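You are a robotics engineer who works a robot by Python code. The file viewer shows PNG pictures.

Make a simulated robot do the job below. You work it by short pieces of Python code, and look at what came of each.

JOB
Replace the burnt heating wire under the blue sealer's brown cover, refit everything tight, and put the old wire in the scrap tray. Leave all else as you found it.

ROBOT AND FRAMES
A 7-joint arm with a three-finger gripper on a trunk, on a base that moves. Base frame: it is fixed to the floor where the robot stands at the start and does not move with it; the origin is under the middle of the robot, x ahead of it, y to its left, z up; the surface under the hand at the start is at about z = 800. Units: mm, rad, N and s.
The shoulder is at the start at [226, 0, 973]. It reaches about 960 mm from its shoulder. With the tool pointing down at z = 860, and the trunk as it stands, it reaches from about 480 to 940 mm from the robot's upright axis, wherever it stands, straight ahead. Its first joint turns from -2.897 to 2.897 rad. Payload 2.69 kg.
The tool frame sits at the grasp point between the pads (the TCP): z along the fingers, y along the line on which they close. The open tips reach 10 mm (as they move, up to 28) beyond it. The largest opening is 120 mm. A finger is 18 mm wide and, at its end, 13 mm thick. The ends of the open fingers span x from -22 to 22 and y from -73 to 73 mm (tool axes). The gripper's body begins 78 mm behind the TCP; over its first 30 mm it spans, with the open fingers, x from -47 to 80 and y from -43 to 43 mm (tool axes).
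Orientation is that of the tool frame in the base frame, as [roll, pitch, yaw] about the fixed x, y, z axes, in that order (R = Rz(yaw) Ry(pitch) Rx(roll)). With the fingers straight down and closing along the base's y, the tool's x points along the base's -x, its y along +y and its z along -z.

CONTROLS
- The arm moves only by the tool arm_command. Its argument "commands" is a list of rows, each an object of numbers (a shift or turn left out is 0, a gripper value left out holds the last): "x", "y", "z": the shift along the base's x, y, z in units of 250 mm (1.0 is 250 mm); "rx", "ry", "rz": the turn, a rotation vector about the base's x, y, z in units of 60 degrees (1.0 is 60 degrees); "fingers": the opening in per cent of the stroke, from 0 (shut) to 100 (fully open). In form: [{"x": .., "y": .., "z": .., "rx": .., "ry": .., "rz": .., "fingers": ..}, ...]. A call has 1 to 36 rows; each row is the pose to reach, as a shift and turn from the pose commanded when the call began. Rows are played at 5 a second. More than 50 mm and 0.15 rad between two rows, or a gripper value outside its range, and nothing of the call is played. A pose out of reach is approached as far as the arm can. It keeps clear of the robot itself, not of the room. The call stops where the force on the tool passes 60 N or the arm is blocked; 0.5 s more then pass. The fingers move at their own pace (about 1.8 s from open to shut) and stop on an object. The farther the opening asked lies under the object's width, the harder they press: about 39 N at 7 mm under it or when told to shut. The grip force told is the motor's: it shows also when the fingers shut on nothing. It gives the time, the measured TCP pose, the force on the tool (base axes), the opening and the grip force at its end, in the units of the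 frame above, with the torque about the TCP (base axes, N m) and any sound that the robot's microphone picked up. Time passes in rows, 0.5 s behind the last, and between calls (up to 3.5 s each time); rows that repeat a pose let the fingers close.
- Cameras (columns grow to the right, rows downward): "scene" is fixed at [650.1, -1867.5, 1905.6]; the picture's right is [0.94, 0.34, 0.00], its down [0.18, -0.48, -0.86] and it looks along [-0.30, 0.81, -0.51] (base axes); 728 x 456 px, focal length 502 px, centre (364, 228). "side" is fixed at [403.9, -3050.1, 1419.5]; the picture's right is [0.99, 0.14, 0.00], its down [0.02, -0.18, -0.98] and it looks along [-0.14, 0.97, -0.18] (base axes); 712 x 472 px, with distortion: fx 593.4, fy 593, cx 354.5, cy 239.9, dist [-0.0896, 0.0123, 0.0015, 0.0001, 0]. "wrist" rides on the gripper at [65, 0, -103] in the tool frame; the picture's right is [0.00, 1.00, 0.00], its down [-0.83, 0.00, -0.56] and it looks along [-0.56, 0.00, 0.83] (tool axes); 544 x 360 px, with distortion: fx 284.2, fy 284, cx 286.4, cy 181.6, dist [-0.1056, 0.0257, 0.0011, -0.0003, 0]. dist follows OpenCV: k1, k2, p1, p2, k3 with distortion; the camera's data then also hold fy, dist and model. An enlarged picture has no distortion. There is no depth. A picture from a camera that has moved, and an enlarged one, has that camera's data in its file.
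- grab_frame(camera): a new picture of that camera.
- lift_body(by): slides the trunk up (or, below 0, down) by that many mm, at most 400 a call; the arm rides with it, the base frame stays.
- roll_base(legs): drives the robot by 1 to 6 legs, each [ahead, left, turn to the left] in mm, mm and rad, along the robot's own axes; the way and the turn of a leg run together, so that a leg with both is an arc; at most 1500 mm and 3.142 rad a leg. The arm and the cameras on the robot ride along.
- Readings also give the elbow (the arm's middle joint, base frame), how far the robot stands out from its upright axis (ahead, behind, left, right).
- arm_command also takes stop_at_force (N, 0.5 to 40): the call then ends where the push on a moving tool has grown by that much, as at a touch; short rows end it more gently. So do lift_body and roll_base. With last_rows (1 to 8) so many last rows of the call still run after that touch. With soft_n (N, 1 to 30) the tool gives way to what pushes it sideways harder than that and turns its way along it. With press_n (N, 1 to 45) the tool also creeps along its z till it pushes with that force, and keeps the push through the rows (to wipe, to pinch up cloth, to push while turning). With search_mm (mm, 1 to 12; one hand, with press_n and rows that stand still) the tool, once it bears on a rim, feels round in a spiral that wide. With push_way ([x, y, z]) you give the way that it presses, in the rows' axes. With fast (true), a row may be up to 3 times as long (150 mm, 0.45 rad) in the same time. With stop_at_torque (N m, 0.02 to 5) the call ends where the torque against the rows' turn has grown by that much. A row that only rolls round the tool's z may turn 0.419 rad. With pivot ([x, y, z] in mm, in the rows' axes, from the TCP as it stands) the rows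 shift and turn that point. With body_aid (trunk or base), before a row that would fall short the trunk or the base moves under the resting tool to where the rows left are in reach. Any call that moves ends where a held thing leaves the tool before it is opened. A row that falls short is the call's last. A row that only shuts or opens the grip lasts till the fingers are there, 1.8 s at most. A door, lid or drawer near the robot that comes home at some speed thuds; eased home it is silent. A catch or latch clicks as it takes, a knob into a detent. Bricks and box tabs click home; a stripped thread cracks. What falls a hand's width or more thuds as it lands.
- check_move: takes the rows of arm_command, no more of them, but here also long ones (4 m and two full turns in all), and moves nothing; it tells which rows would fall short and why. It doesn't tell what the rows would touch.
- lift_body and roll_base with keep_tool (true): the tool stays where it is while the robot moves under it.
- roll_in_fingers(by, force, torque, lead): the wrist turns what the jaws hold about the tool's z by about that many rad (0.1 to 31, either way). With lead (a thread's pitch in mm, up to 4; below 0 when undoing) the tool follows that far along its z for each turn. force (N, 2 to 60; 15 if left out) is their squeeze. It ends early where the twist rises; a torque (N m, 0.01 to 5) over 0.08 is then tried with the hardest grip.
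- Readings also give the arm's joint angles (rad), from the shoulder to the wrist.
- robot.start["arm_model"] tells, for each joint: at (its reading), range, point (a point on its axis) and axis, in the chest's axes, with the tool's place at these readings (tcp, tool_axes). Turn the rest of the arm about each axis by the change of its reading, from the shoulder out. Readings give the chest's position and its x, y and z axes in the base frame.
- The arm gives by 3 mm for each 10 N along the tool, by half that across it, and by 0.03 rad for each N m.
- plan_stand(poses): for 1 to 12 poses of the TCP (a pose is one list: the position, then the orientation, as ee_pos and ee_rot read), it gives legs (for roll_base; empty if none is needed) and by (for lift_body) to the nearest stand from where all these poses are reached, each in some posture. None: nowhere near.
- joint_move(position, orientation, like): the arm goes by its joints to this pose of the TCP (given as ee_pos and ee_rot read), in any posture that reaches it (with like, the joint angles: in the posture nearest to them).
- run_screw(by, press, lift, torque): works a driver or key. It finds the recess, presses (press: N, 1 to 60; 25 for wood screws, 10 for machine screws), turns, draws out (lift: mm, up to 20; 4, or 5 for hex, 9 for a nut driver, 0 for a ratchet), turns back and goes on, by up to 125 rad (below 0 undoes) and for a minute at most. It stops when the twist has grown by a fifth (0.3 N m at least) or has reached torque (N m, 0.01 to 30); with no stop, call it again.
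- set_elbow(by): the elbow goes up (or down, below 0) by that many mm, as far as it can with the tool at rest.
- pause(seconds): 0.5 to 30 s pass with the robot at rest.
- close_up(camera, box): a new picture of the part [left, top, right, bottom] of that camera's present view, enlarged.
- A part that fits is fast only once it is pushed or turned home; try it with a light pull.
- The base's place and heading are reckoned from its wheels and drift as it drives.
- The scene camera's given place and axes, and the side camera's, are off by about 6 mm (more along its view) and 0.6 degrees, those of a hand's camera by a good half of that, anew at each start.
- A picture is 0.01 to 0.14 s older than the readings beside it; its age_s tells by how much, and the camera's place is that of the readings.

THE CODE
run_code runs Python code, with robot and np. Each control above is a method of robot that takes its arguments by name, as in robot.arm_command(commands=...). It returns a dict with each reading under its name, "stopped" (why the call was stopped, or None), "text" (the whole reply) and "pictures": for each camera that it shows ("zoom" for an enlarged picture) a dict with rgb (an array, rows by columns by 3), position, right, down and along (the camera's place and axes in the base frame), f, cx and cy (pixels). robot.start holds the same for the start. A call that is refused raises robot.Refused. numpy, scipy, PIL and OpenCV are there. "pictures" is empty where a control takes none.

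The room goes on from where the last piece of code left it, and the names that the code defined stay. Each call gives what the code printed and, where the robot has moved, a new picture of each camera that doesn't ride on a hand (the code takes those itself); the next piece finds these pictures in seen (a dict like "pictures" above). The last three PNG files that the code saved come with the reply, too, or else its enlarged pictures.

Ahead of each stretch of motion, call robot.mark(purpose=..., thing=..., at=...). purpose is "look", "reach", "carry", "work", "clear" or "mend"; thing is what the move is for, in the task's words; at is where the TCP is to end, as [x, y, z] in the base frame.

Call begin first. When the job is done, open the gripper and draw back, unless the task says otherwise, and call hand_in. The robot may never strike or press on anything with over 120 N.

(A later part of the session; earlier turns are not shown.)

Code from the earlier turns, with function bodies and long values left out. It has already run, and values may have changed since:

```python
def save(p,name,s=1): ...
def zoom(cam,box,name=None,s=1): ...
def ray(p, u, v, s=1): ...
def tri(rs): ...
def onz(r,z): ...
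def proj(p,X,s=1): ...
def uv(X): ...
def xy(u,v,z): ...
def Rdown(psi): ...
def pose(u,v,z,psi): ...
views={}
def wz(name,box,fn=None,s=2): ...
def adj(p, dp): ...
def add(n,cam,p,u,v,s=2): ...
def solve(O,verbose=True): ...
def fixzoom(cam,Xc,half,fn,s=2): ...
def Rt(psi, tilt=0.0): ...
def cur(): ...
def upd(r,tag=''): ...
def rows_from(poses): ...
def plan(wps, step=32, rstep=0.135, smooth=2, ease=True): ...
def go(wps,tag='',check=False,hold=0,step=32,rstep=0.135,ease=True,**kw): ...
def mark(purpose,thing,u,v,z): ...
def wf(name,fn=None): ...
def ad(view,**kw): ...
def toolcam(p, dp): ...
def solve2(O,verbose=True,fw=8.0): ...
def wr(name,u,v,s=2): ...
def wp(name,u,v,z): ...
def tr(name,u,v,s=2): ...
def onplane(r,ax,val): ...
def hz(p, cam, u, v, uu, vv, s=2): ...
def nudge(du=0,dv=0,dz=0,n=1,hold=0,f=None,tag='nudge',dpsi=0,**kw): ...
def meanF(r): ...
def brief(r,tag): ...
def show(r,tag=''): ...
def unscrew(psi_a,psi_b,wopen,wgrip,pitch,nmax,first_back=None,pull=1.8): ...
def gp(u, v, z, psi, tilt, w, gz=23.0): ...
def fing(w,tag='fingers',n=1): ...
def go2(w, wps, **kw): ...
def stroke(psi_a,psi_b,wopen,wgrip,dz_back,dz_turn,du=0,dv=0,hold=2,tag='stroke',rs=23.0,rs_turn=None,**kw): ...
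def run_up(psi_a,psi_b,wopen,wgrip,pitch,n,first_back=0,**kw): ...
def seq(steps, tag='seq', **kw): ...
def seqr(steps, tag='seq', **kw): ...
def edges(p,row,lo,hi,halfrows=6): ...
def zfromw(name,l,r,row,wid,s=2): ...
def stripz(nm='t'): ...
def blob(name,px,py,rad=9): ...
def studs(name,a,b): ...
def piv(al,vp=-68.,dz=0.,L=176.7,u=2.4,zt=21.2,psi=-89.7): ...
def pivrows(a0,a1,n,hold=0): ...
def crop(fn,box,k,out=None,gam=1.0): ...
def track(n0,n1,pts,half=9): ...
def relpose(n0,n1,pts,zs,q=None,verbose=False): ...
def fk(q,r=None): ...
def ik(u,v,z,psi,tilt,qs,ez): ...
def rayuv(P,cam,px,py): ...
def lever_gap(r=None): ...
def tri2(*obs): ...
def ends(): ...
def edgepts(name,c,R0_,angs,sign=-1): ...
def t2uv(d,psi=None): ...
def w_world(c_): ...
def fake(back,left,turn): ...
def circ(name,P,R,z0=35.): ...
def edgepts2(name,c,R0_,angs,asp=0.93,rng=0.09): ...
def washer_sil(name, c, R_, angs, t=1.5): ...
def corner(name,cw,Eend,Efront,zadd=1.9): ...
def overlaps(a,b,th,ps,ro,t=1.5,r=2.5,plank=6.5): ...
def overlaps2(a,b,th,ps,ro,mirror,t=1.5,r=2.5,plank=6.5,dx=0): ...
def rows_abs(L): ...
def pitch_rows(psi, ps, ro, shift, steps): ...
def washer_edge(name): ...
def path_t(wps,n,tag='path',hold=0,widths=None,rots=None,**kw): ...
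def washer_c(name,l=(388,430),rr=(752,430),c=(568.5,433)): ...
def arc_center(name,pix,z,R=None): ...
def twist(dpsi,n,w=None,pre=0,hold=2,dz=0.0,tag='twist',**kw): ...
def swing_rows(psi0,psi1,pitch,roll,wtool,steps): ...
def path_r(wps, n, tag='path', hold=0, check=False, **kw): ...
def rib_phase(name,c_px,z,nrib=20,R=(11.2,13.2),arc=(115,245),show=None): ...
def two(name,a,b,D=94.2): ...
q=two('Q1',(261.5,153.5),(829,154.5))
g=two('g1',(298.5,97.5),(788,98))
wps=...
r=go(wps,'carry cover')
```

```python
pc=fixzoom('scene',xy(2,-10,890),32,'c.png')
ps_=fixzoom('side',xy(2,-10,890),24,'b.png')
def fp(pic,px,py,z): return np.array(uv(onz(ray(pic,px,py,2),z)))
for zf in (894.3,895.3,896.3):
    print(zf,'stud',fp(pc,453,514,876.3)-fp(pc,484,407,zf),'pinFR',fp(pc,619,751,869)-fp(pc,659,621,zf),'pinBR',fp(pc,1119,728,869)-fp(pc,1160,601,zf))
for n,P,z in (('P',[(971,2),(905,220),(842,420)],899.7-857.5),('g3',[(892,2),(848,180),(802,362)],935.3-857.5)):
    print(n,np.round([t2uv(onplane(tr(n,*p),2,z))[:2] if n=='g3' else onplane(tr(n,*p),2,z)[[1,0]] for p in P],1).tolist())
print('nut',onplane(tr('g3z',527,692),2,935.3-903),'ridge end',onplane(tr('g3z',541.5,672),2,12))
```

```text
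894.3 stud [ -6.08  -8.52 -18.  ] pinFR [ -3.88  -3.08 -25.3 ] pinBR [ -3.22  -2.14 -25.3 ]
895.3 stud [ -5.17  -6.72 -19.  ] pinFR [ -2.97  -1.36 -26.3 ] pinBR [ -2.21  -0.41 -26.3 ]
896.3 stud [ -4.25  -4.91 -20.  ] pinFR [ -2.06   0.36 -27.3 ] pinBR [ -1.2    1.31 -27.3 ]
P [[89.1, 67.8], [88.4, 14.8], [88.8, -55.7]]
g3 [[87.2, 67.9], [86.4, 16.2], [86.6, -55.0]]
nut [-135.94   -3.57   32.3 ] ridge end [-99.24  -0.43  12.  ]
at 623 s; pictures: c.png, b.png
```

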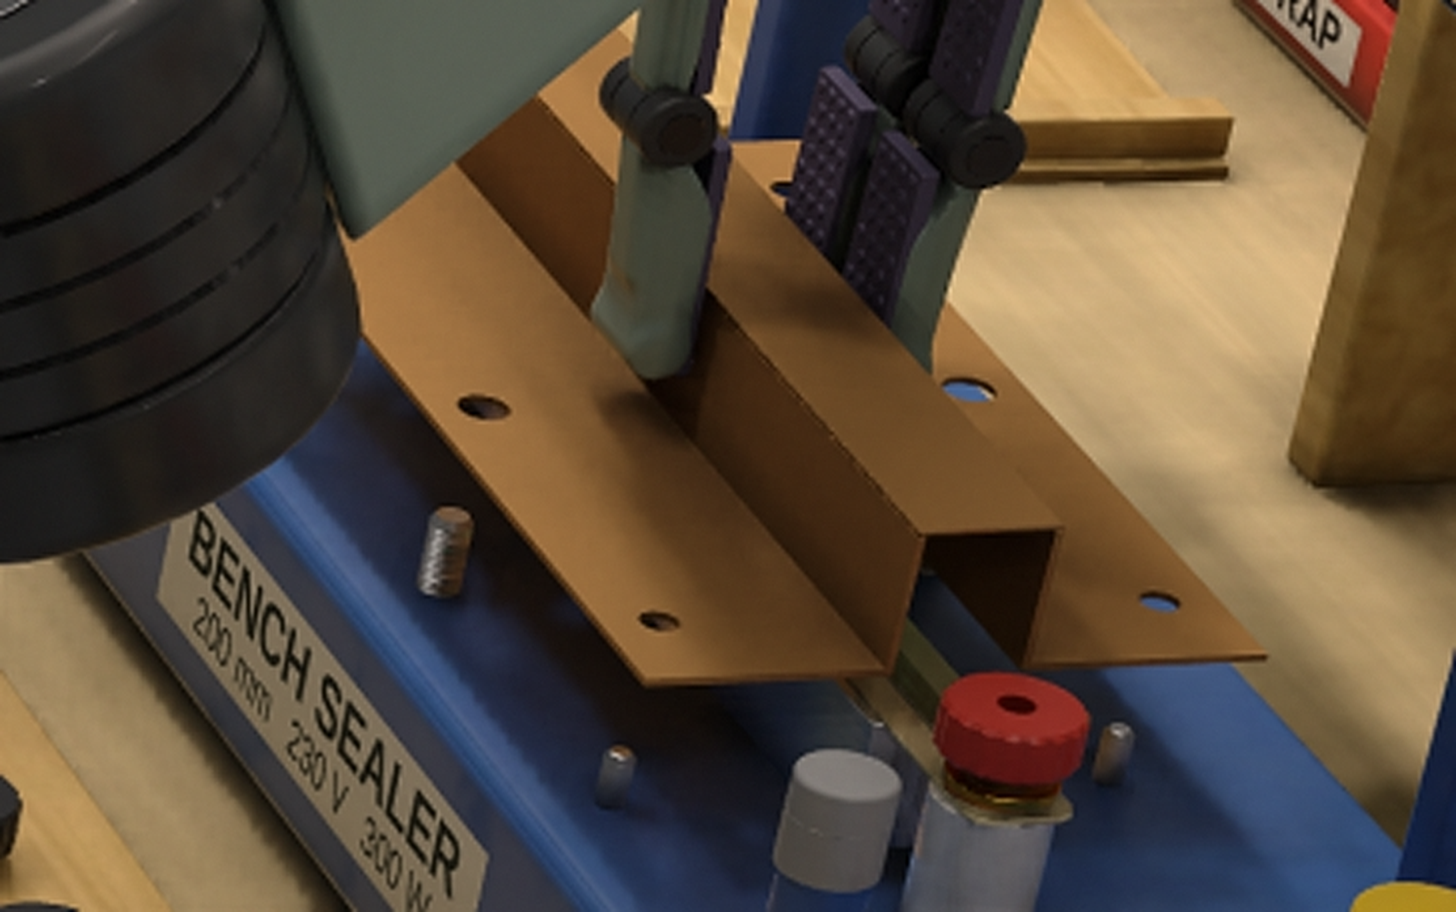

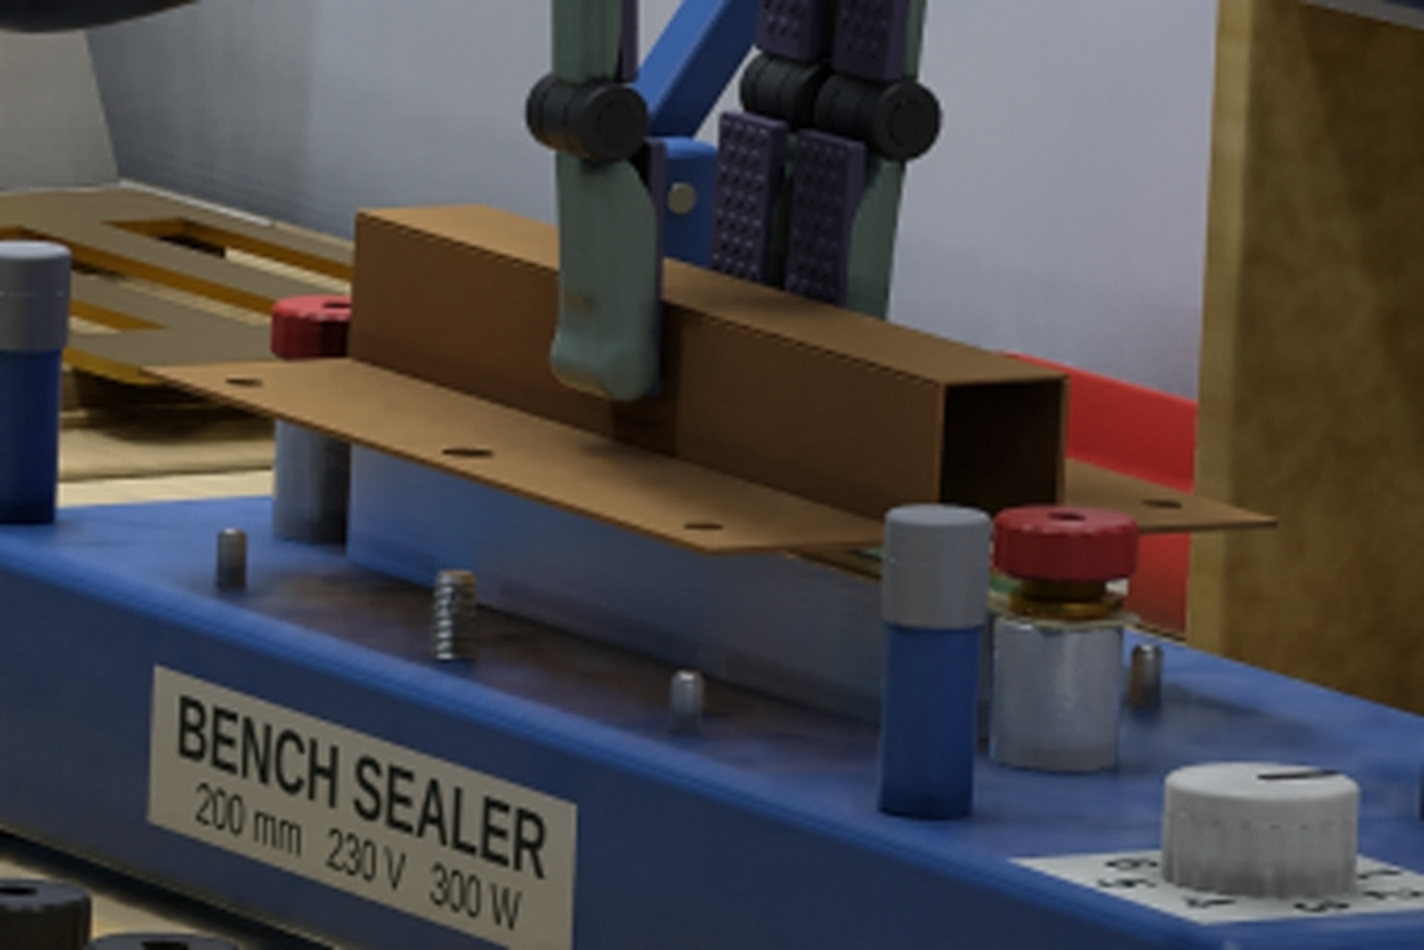

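```python
a=np.radians(-0.2)
r=seqr([(-1.4,-0.25,-1.5,0,0,a,None),(-2.2,-0.4,-3.5,0,0,a,None),(-2.2,-0.4,-6,0,0,a,None),(-2.2,-0.4,-9.5,0,0,a,None),(-2.2,-0.4,-13,0,0,a,None),(-2.2,-0.4,-16,0,0,a,None)],'cover down',stop_at_force=3)
wz('g4z',[170,90,410,300],'a.png')
pc=fixzoom('scene',xy(2,-10,890),32,'c.png')
ps_=fixzoom('side',xy(2,-10,890),24,'b.png')
```

```text
cover down t 624.1 uvz [  1.4  -3.8 927.9] psi -90.2 ax -0.006 0.007 F [ 0.9 -0.3 -0.3] T [ 0.04  0.   -0.01] w 27.2 gf 23.5 elb 1069.6 STOP stopped in row 6: the force on the tool changed by as much as was asked; the commanded pose now lies on the row's line, as far along as the tool got
    stopped in row 6: the force on the tool changed by as much as was asked; the commanded pose now lies on the row's line, as far along as the tool got
at 624 s; pictures: scene, side, a.png, c.png, b.png
```

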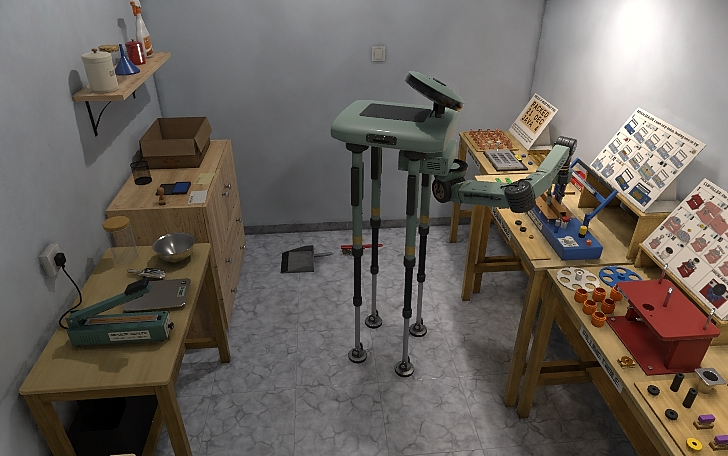

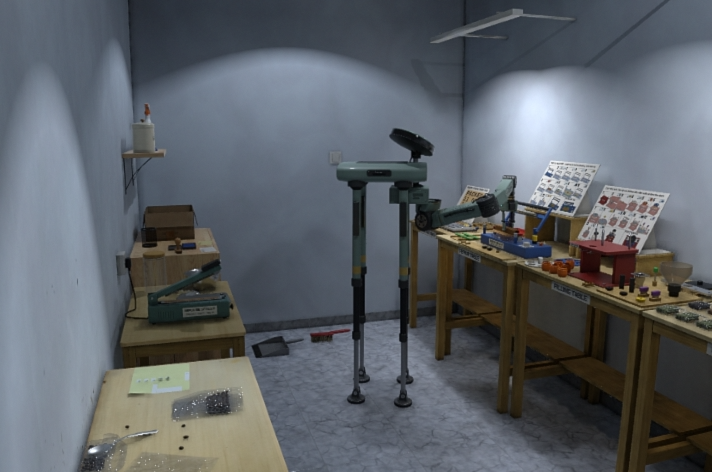

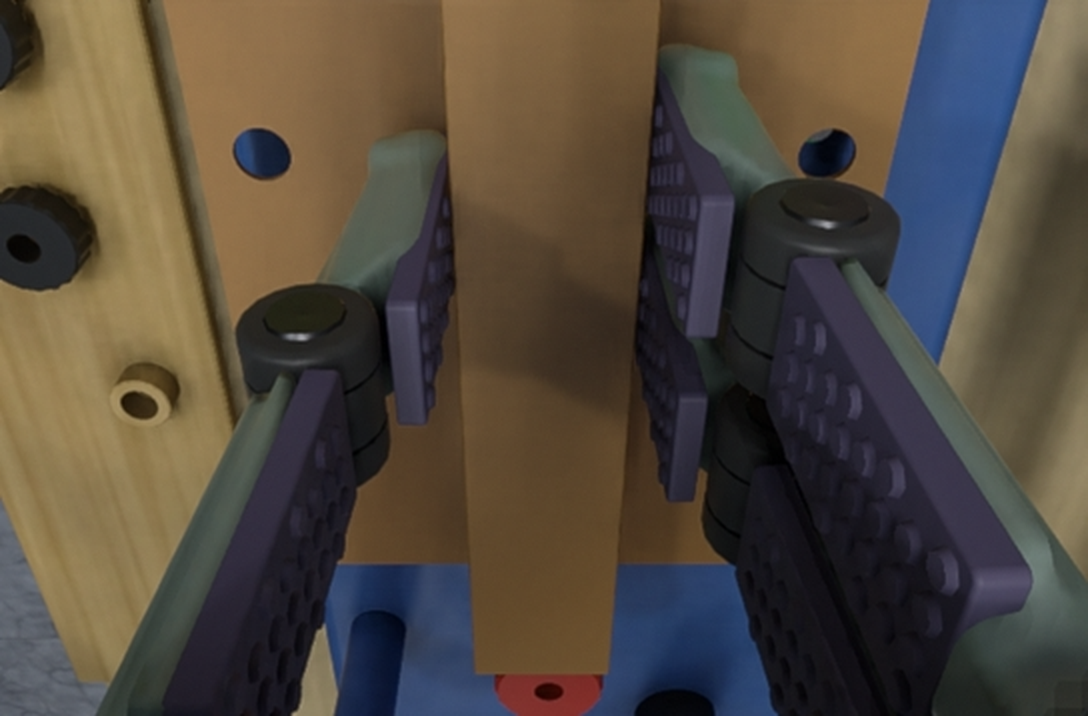

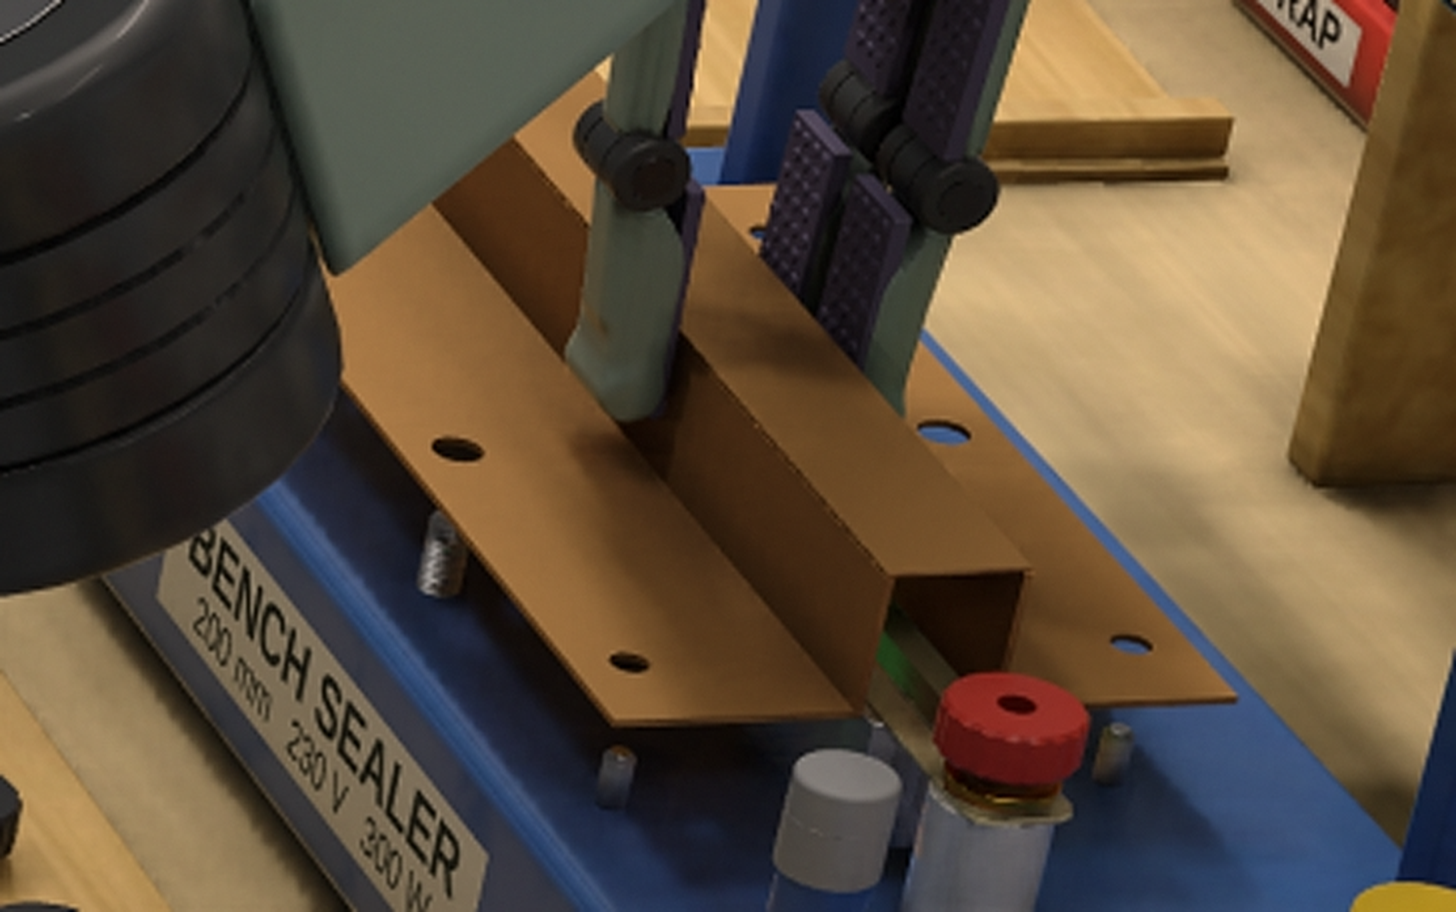

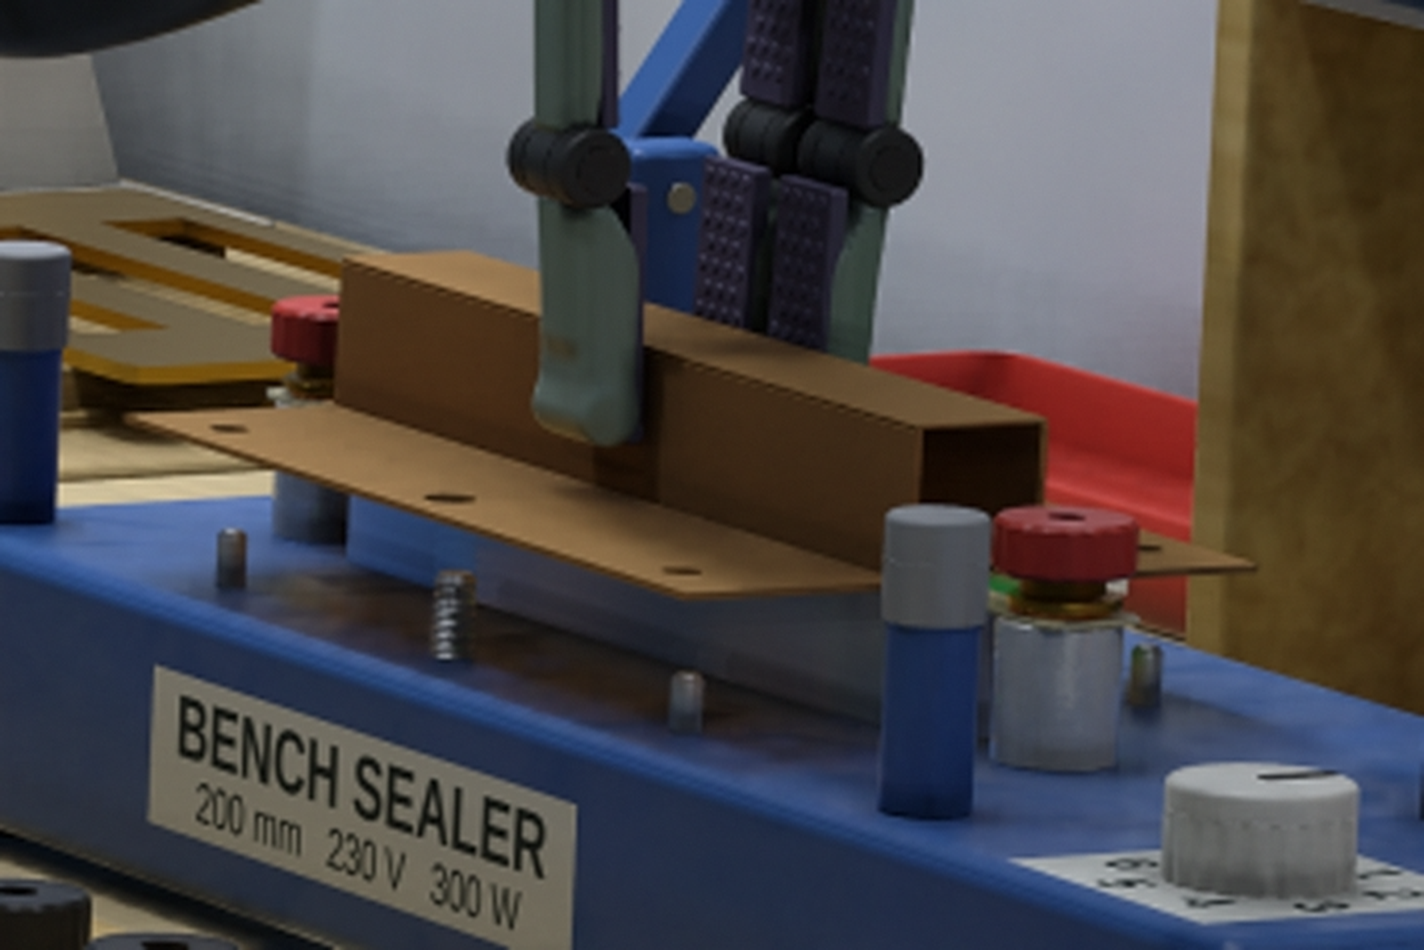

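```python
a=np.radians(0.08)
r=seqr([(0.7,-0.2,0.4,0,0,a,None),(1.2,-0.35,0.2,0,0,a,None),(1.2,-0.35,-1.2,0,0,a,None),(1.2,-0.35,-3,0,0,a,None),(1.2,-0.35,-5.5,0,0,a,None),(1.2,-0.35,-8,0,0,a,None)],'cover down',stop_at_force=3)
wz('g5z',[170,90,410,300],'a.png')
pc=fixzoom('scene',xy(2,-10,890),32,'c.png')
ps_=fixzoom('side',xy(2,-10,890),24,'b.png')
```

```text
cover down t 625.7 uvz [  3.   -3.5 919.7] psi -90.2 ax -0.005 0.003 F [ 0.7  0.6 -0.5] T [-0.01  0.03 -0.01] w 27.2 gf 23.6 elb 1066.7
at 626 s; pictures: scene, side, a.png, c.png, b.png
```

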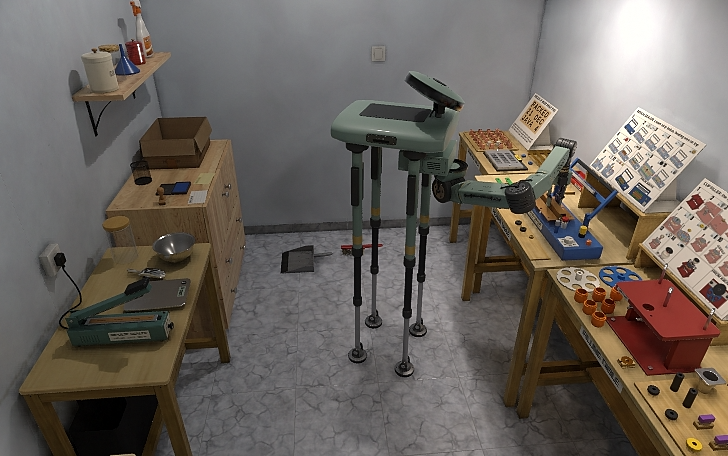

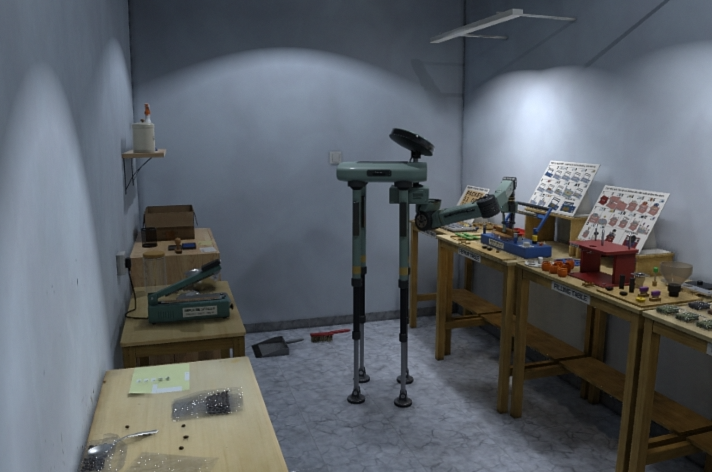

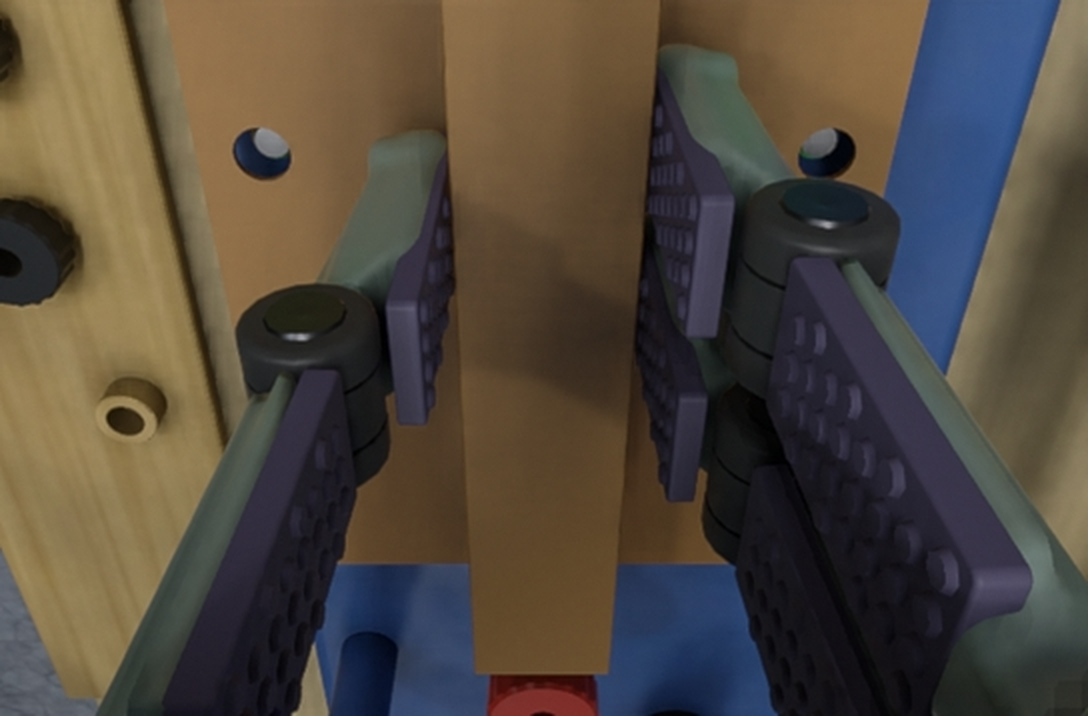

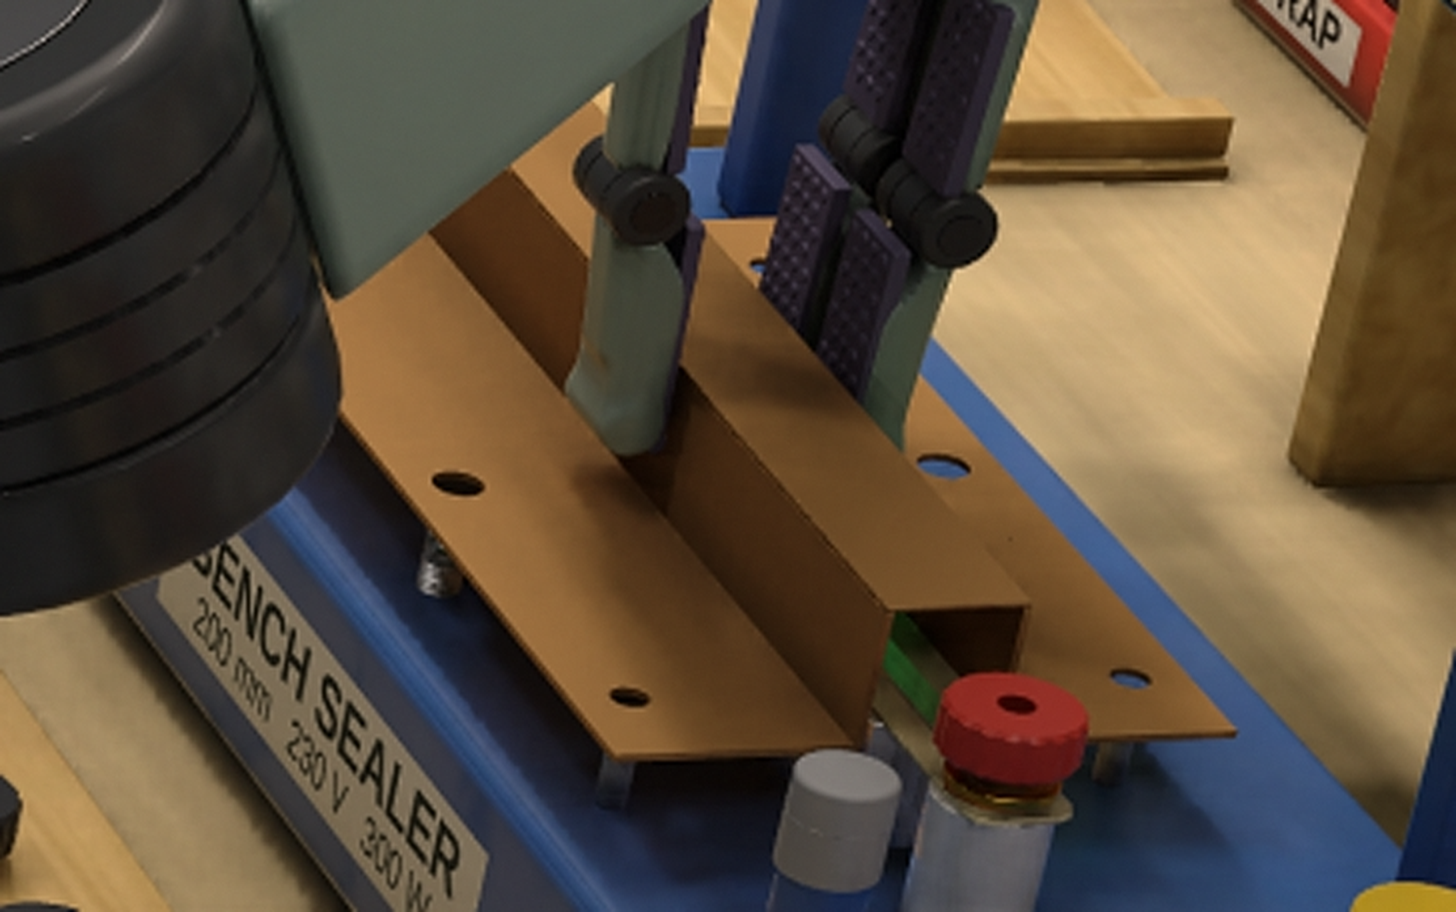

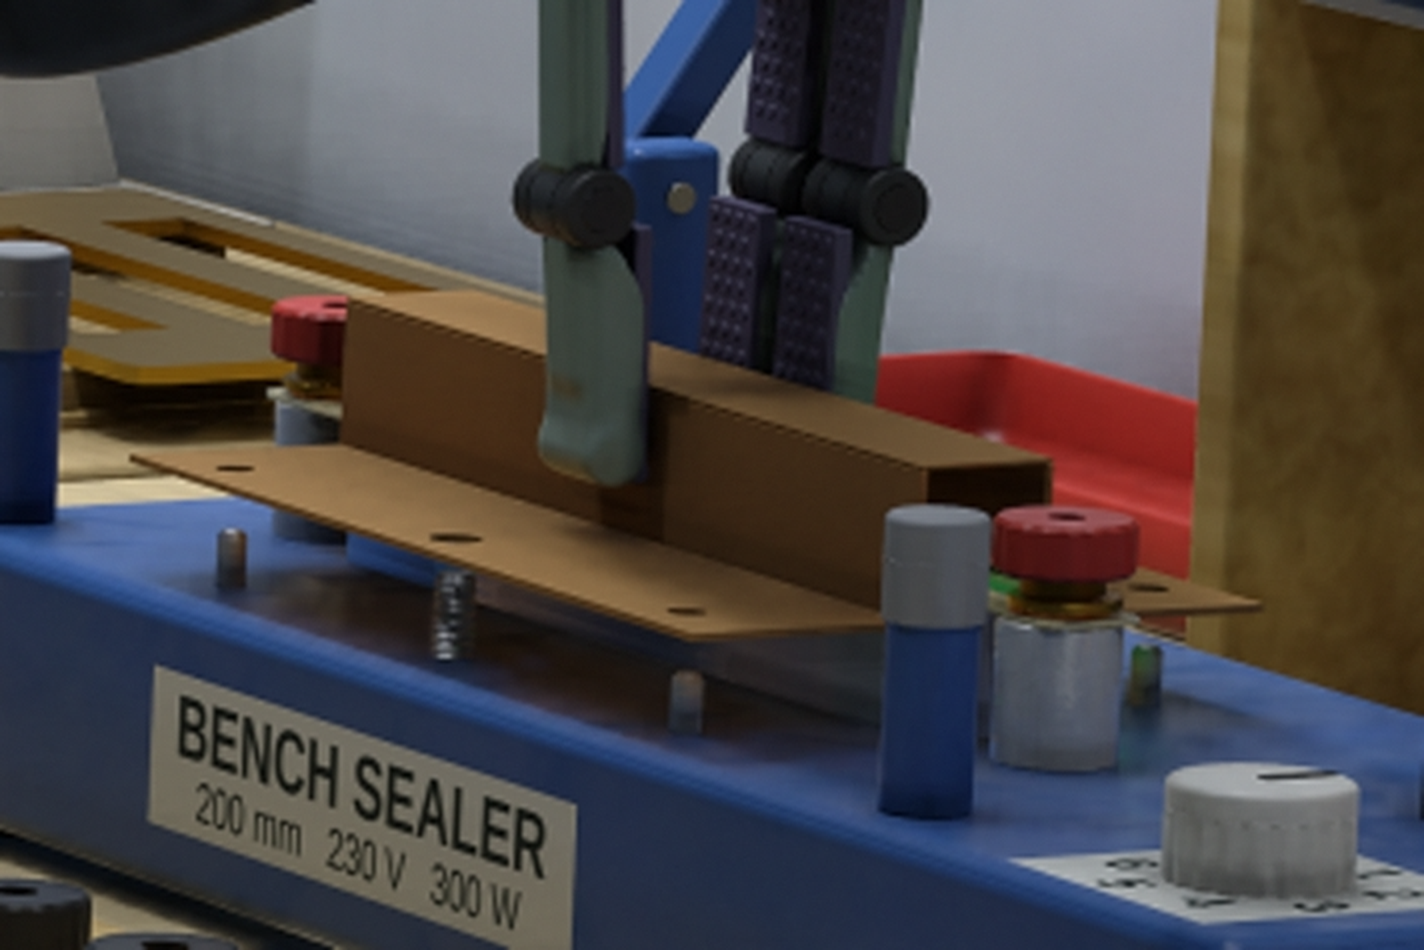

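```python
r=seq([(0,0,-k,None) for k in (2,4.5,7,9.5,12,14.5,17,19,20.5,22,23.5)],'cover seat',stop_at_force=4)
wz('g6z',[170,90,410,300],'a.png')
pc=fixzoom('scene',xy(2,-10,890),32,'c.png')
ps_=fixzoom('side',xy(2,-10,890),24,'b.png')
```

```text
cover seat t 628.5 uvz [  1.9  -3.5 900. ] psi -90.1 ax -0.003 0.004 F [-1.1  0.2  0.7] T [-0.01 -0.04  0.  ] w 27.2 gf 23.4 elb 1058.6 STOP stopped in row 11: the force on the tool changed by as much as was asked; the commanded pose now lies on the row's line, as far along as the tool got
    stopped in row 11: the force on the tool changed by as much as was asked; the commanded pose now lies on the row's line, as far along as the tool got
at 629 s; pictures: scene, side, a.png, c.png, b.png
```

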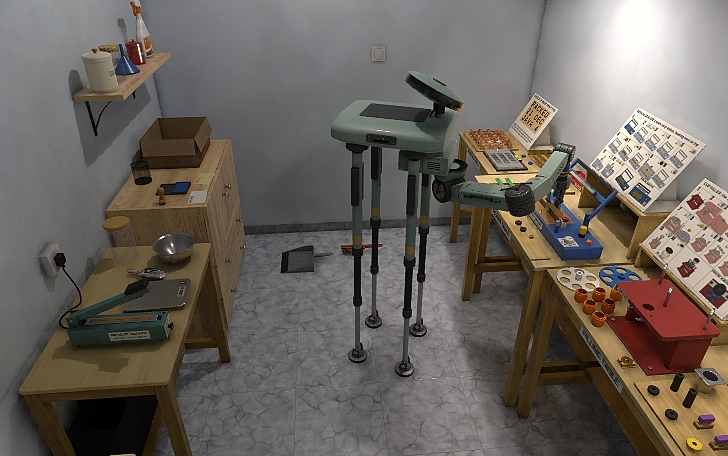

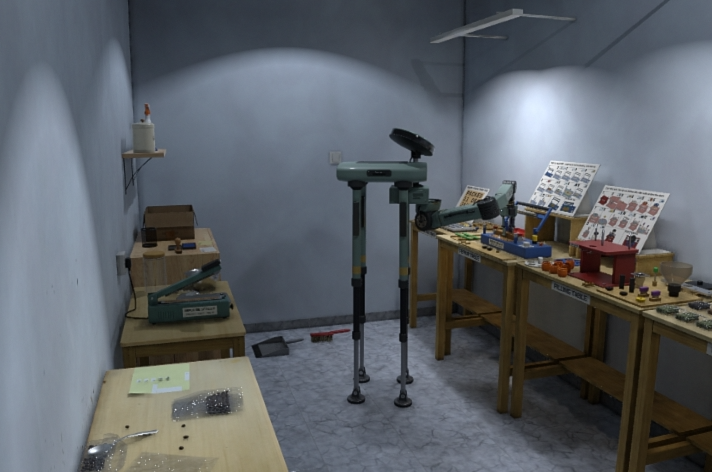

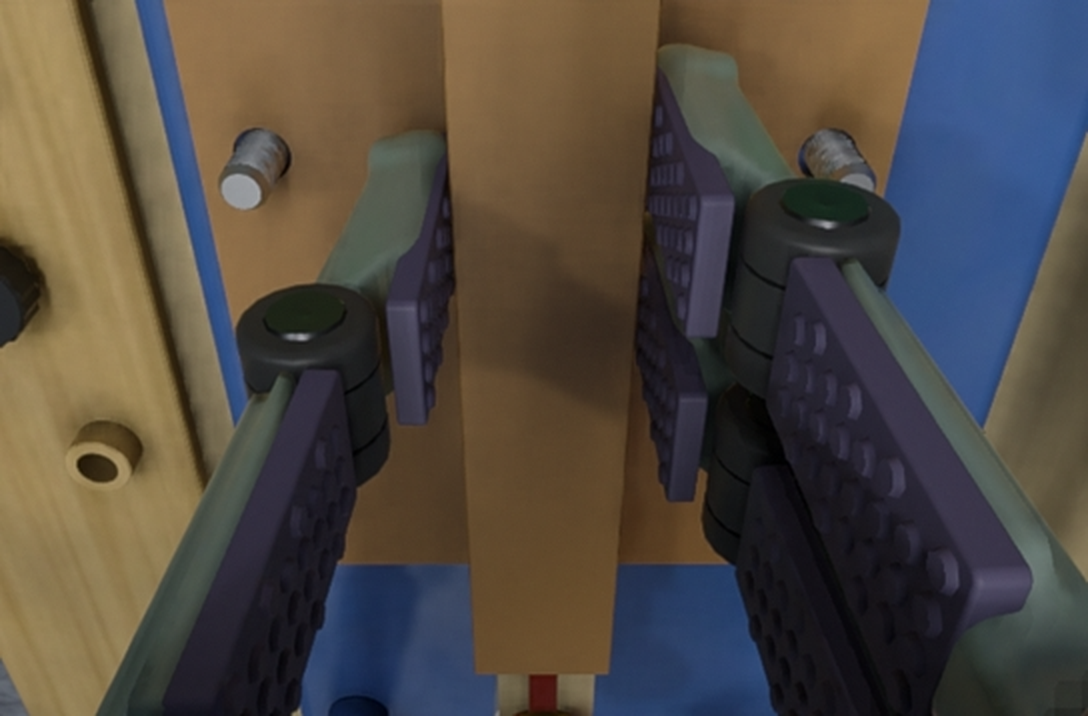

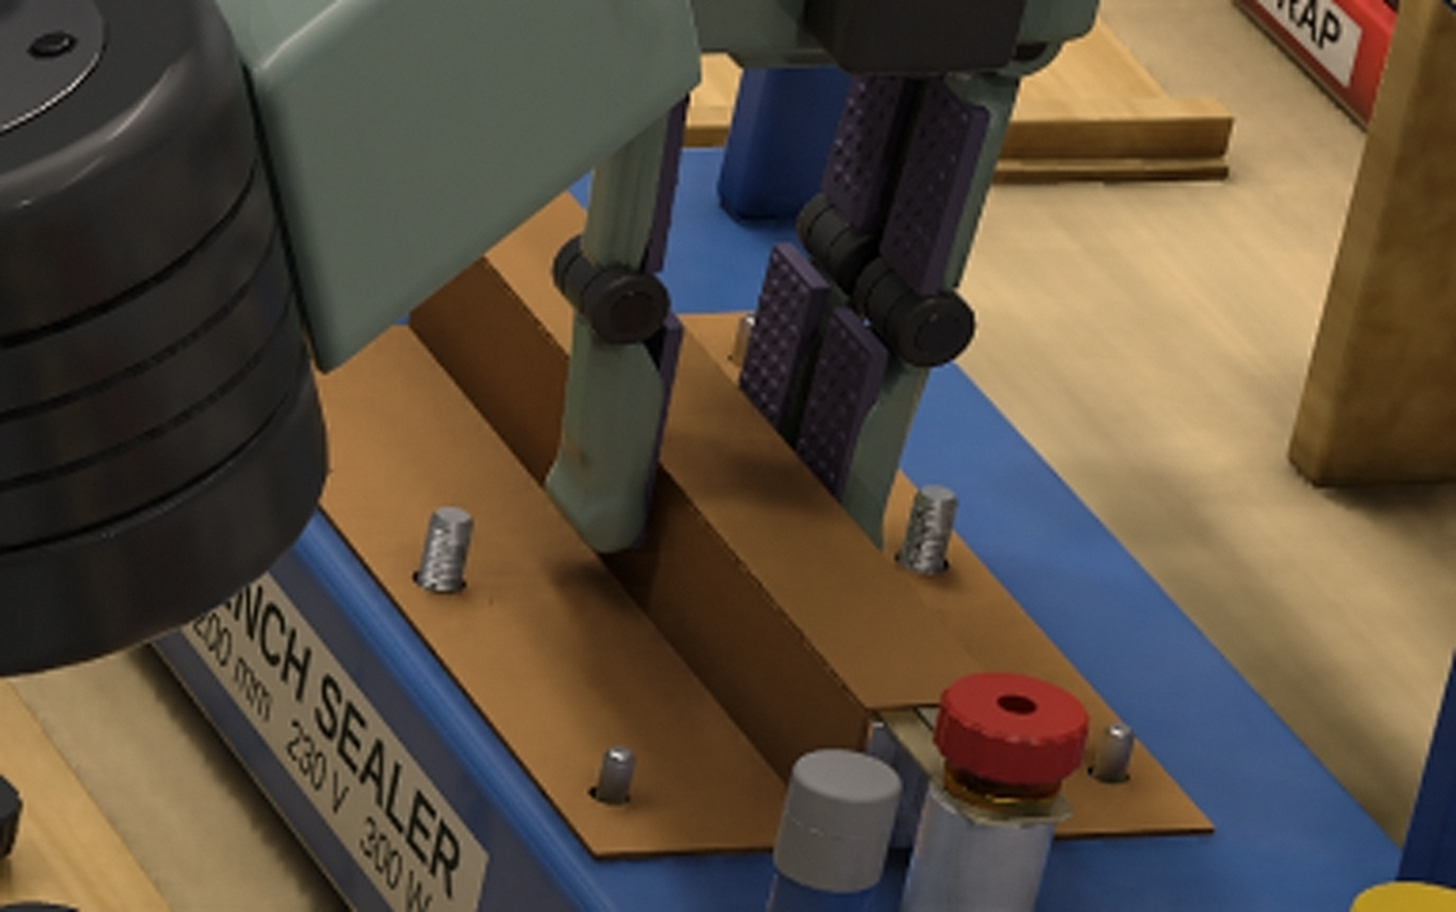

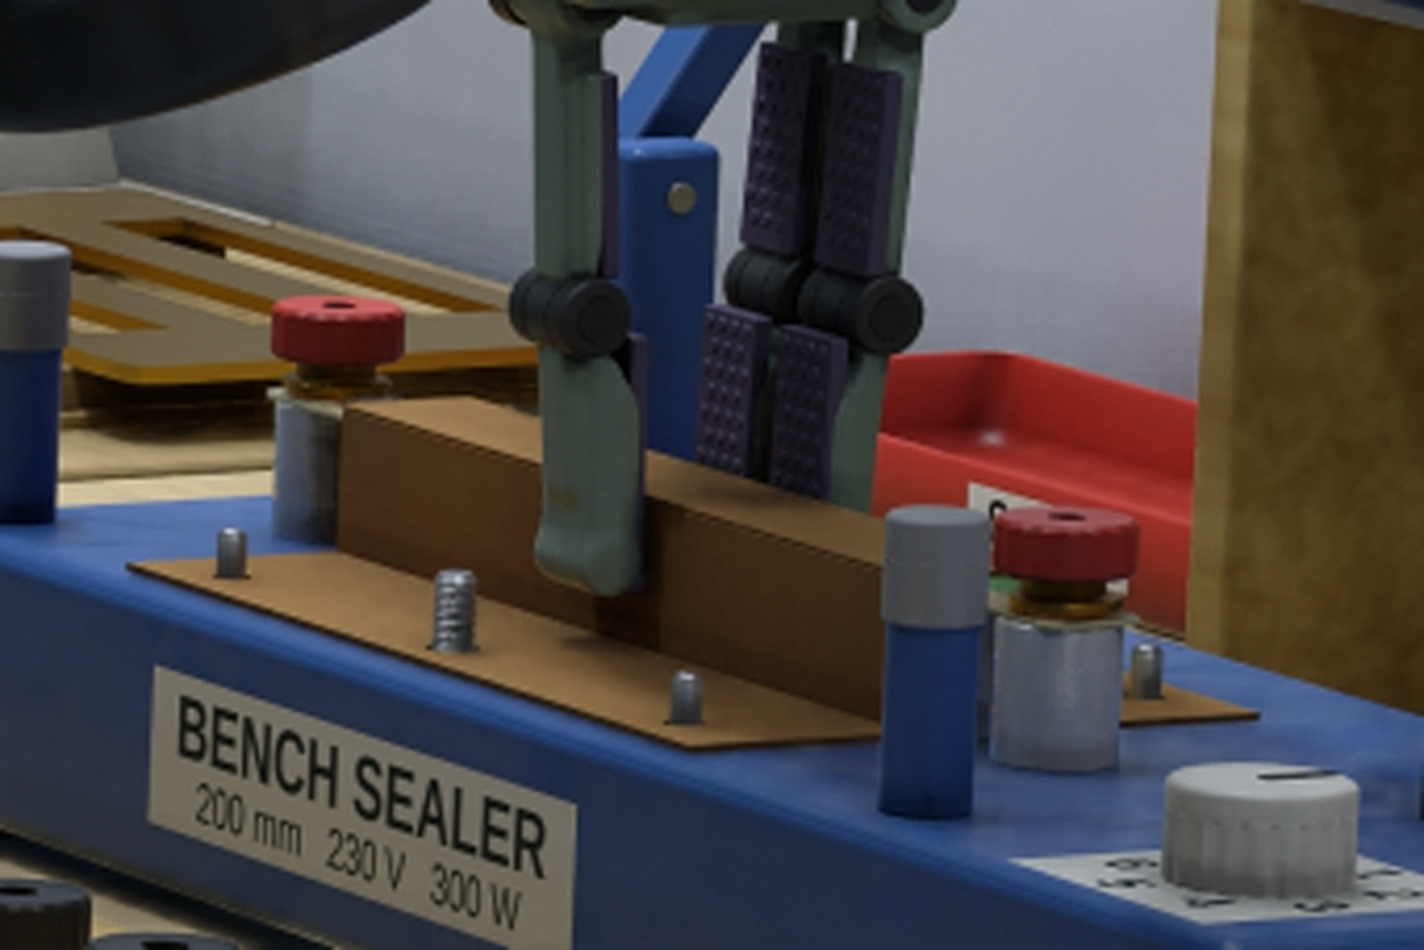

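```python
mark('clear','brown cover',2,-3.5,930)
r=seq([(0,0,0,37),(0,0,0,37),(0,0,10,37),(0,0,28,36)],'rel')
mark('reach','rear green bar',-36,335.7,864)
wps=[(0,30,952,-90,0,33),(-8,150,955,-90,0,30),(-28,280,935,-90,0,29),(-35.5,331,892,-90,0,29),(-36,335.7,864,-90,0,29)]
r=go(wps,'to barB')
wz('h1',[200,90,380,280],'a.png')
save(views['L1'],'b.png',2);save(views['M1'],'c.png',2)
print(views['L1']['f'],views['M1']['f'],views['h1']['f'])
```

```text
rel t 630.4 uvz [  3.   -3.3 927.5] psi -90.1 ax -0.001 0.004 F [-1.4 -0.4  0. ] T [-0.   -0.01  0.01] w 36.4 gf 0.1 elb 1071.0 
to barB t 633.6 uvz [-36.6 335.6 863.6] psi -89.7 ax -0.002 -0.001 F [ 0.3 -0.7  0.4] T [0.03 0.02 0.03] w 29.9 gf 0.0 elb 1082.6 
523.1 523.1 523.1
at 634 s; pictures: scene, side, a.png, b.png, c.png
```

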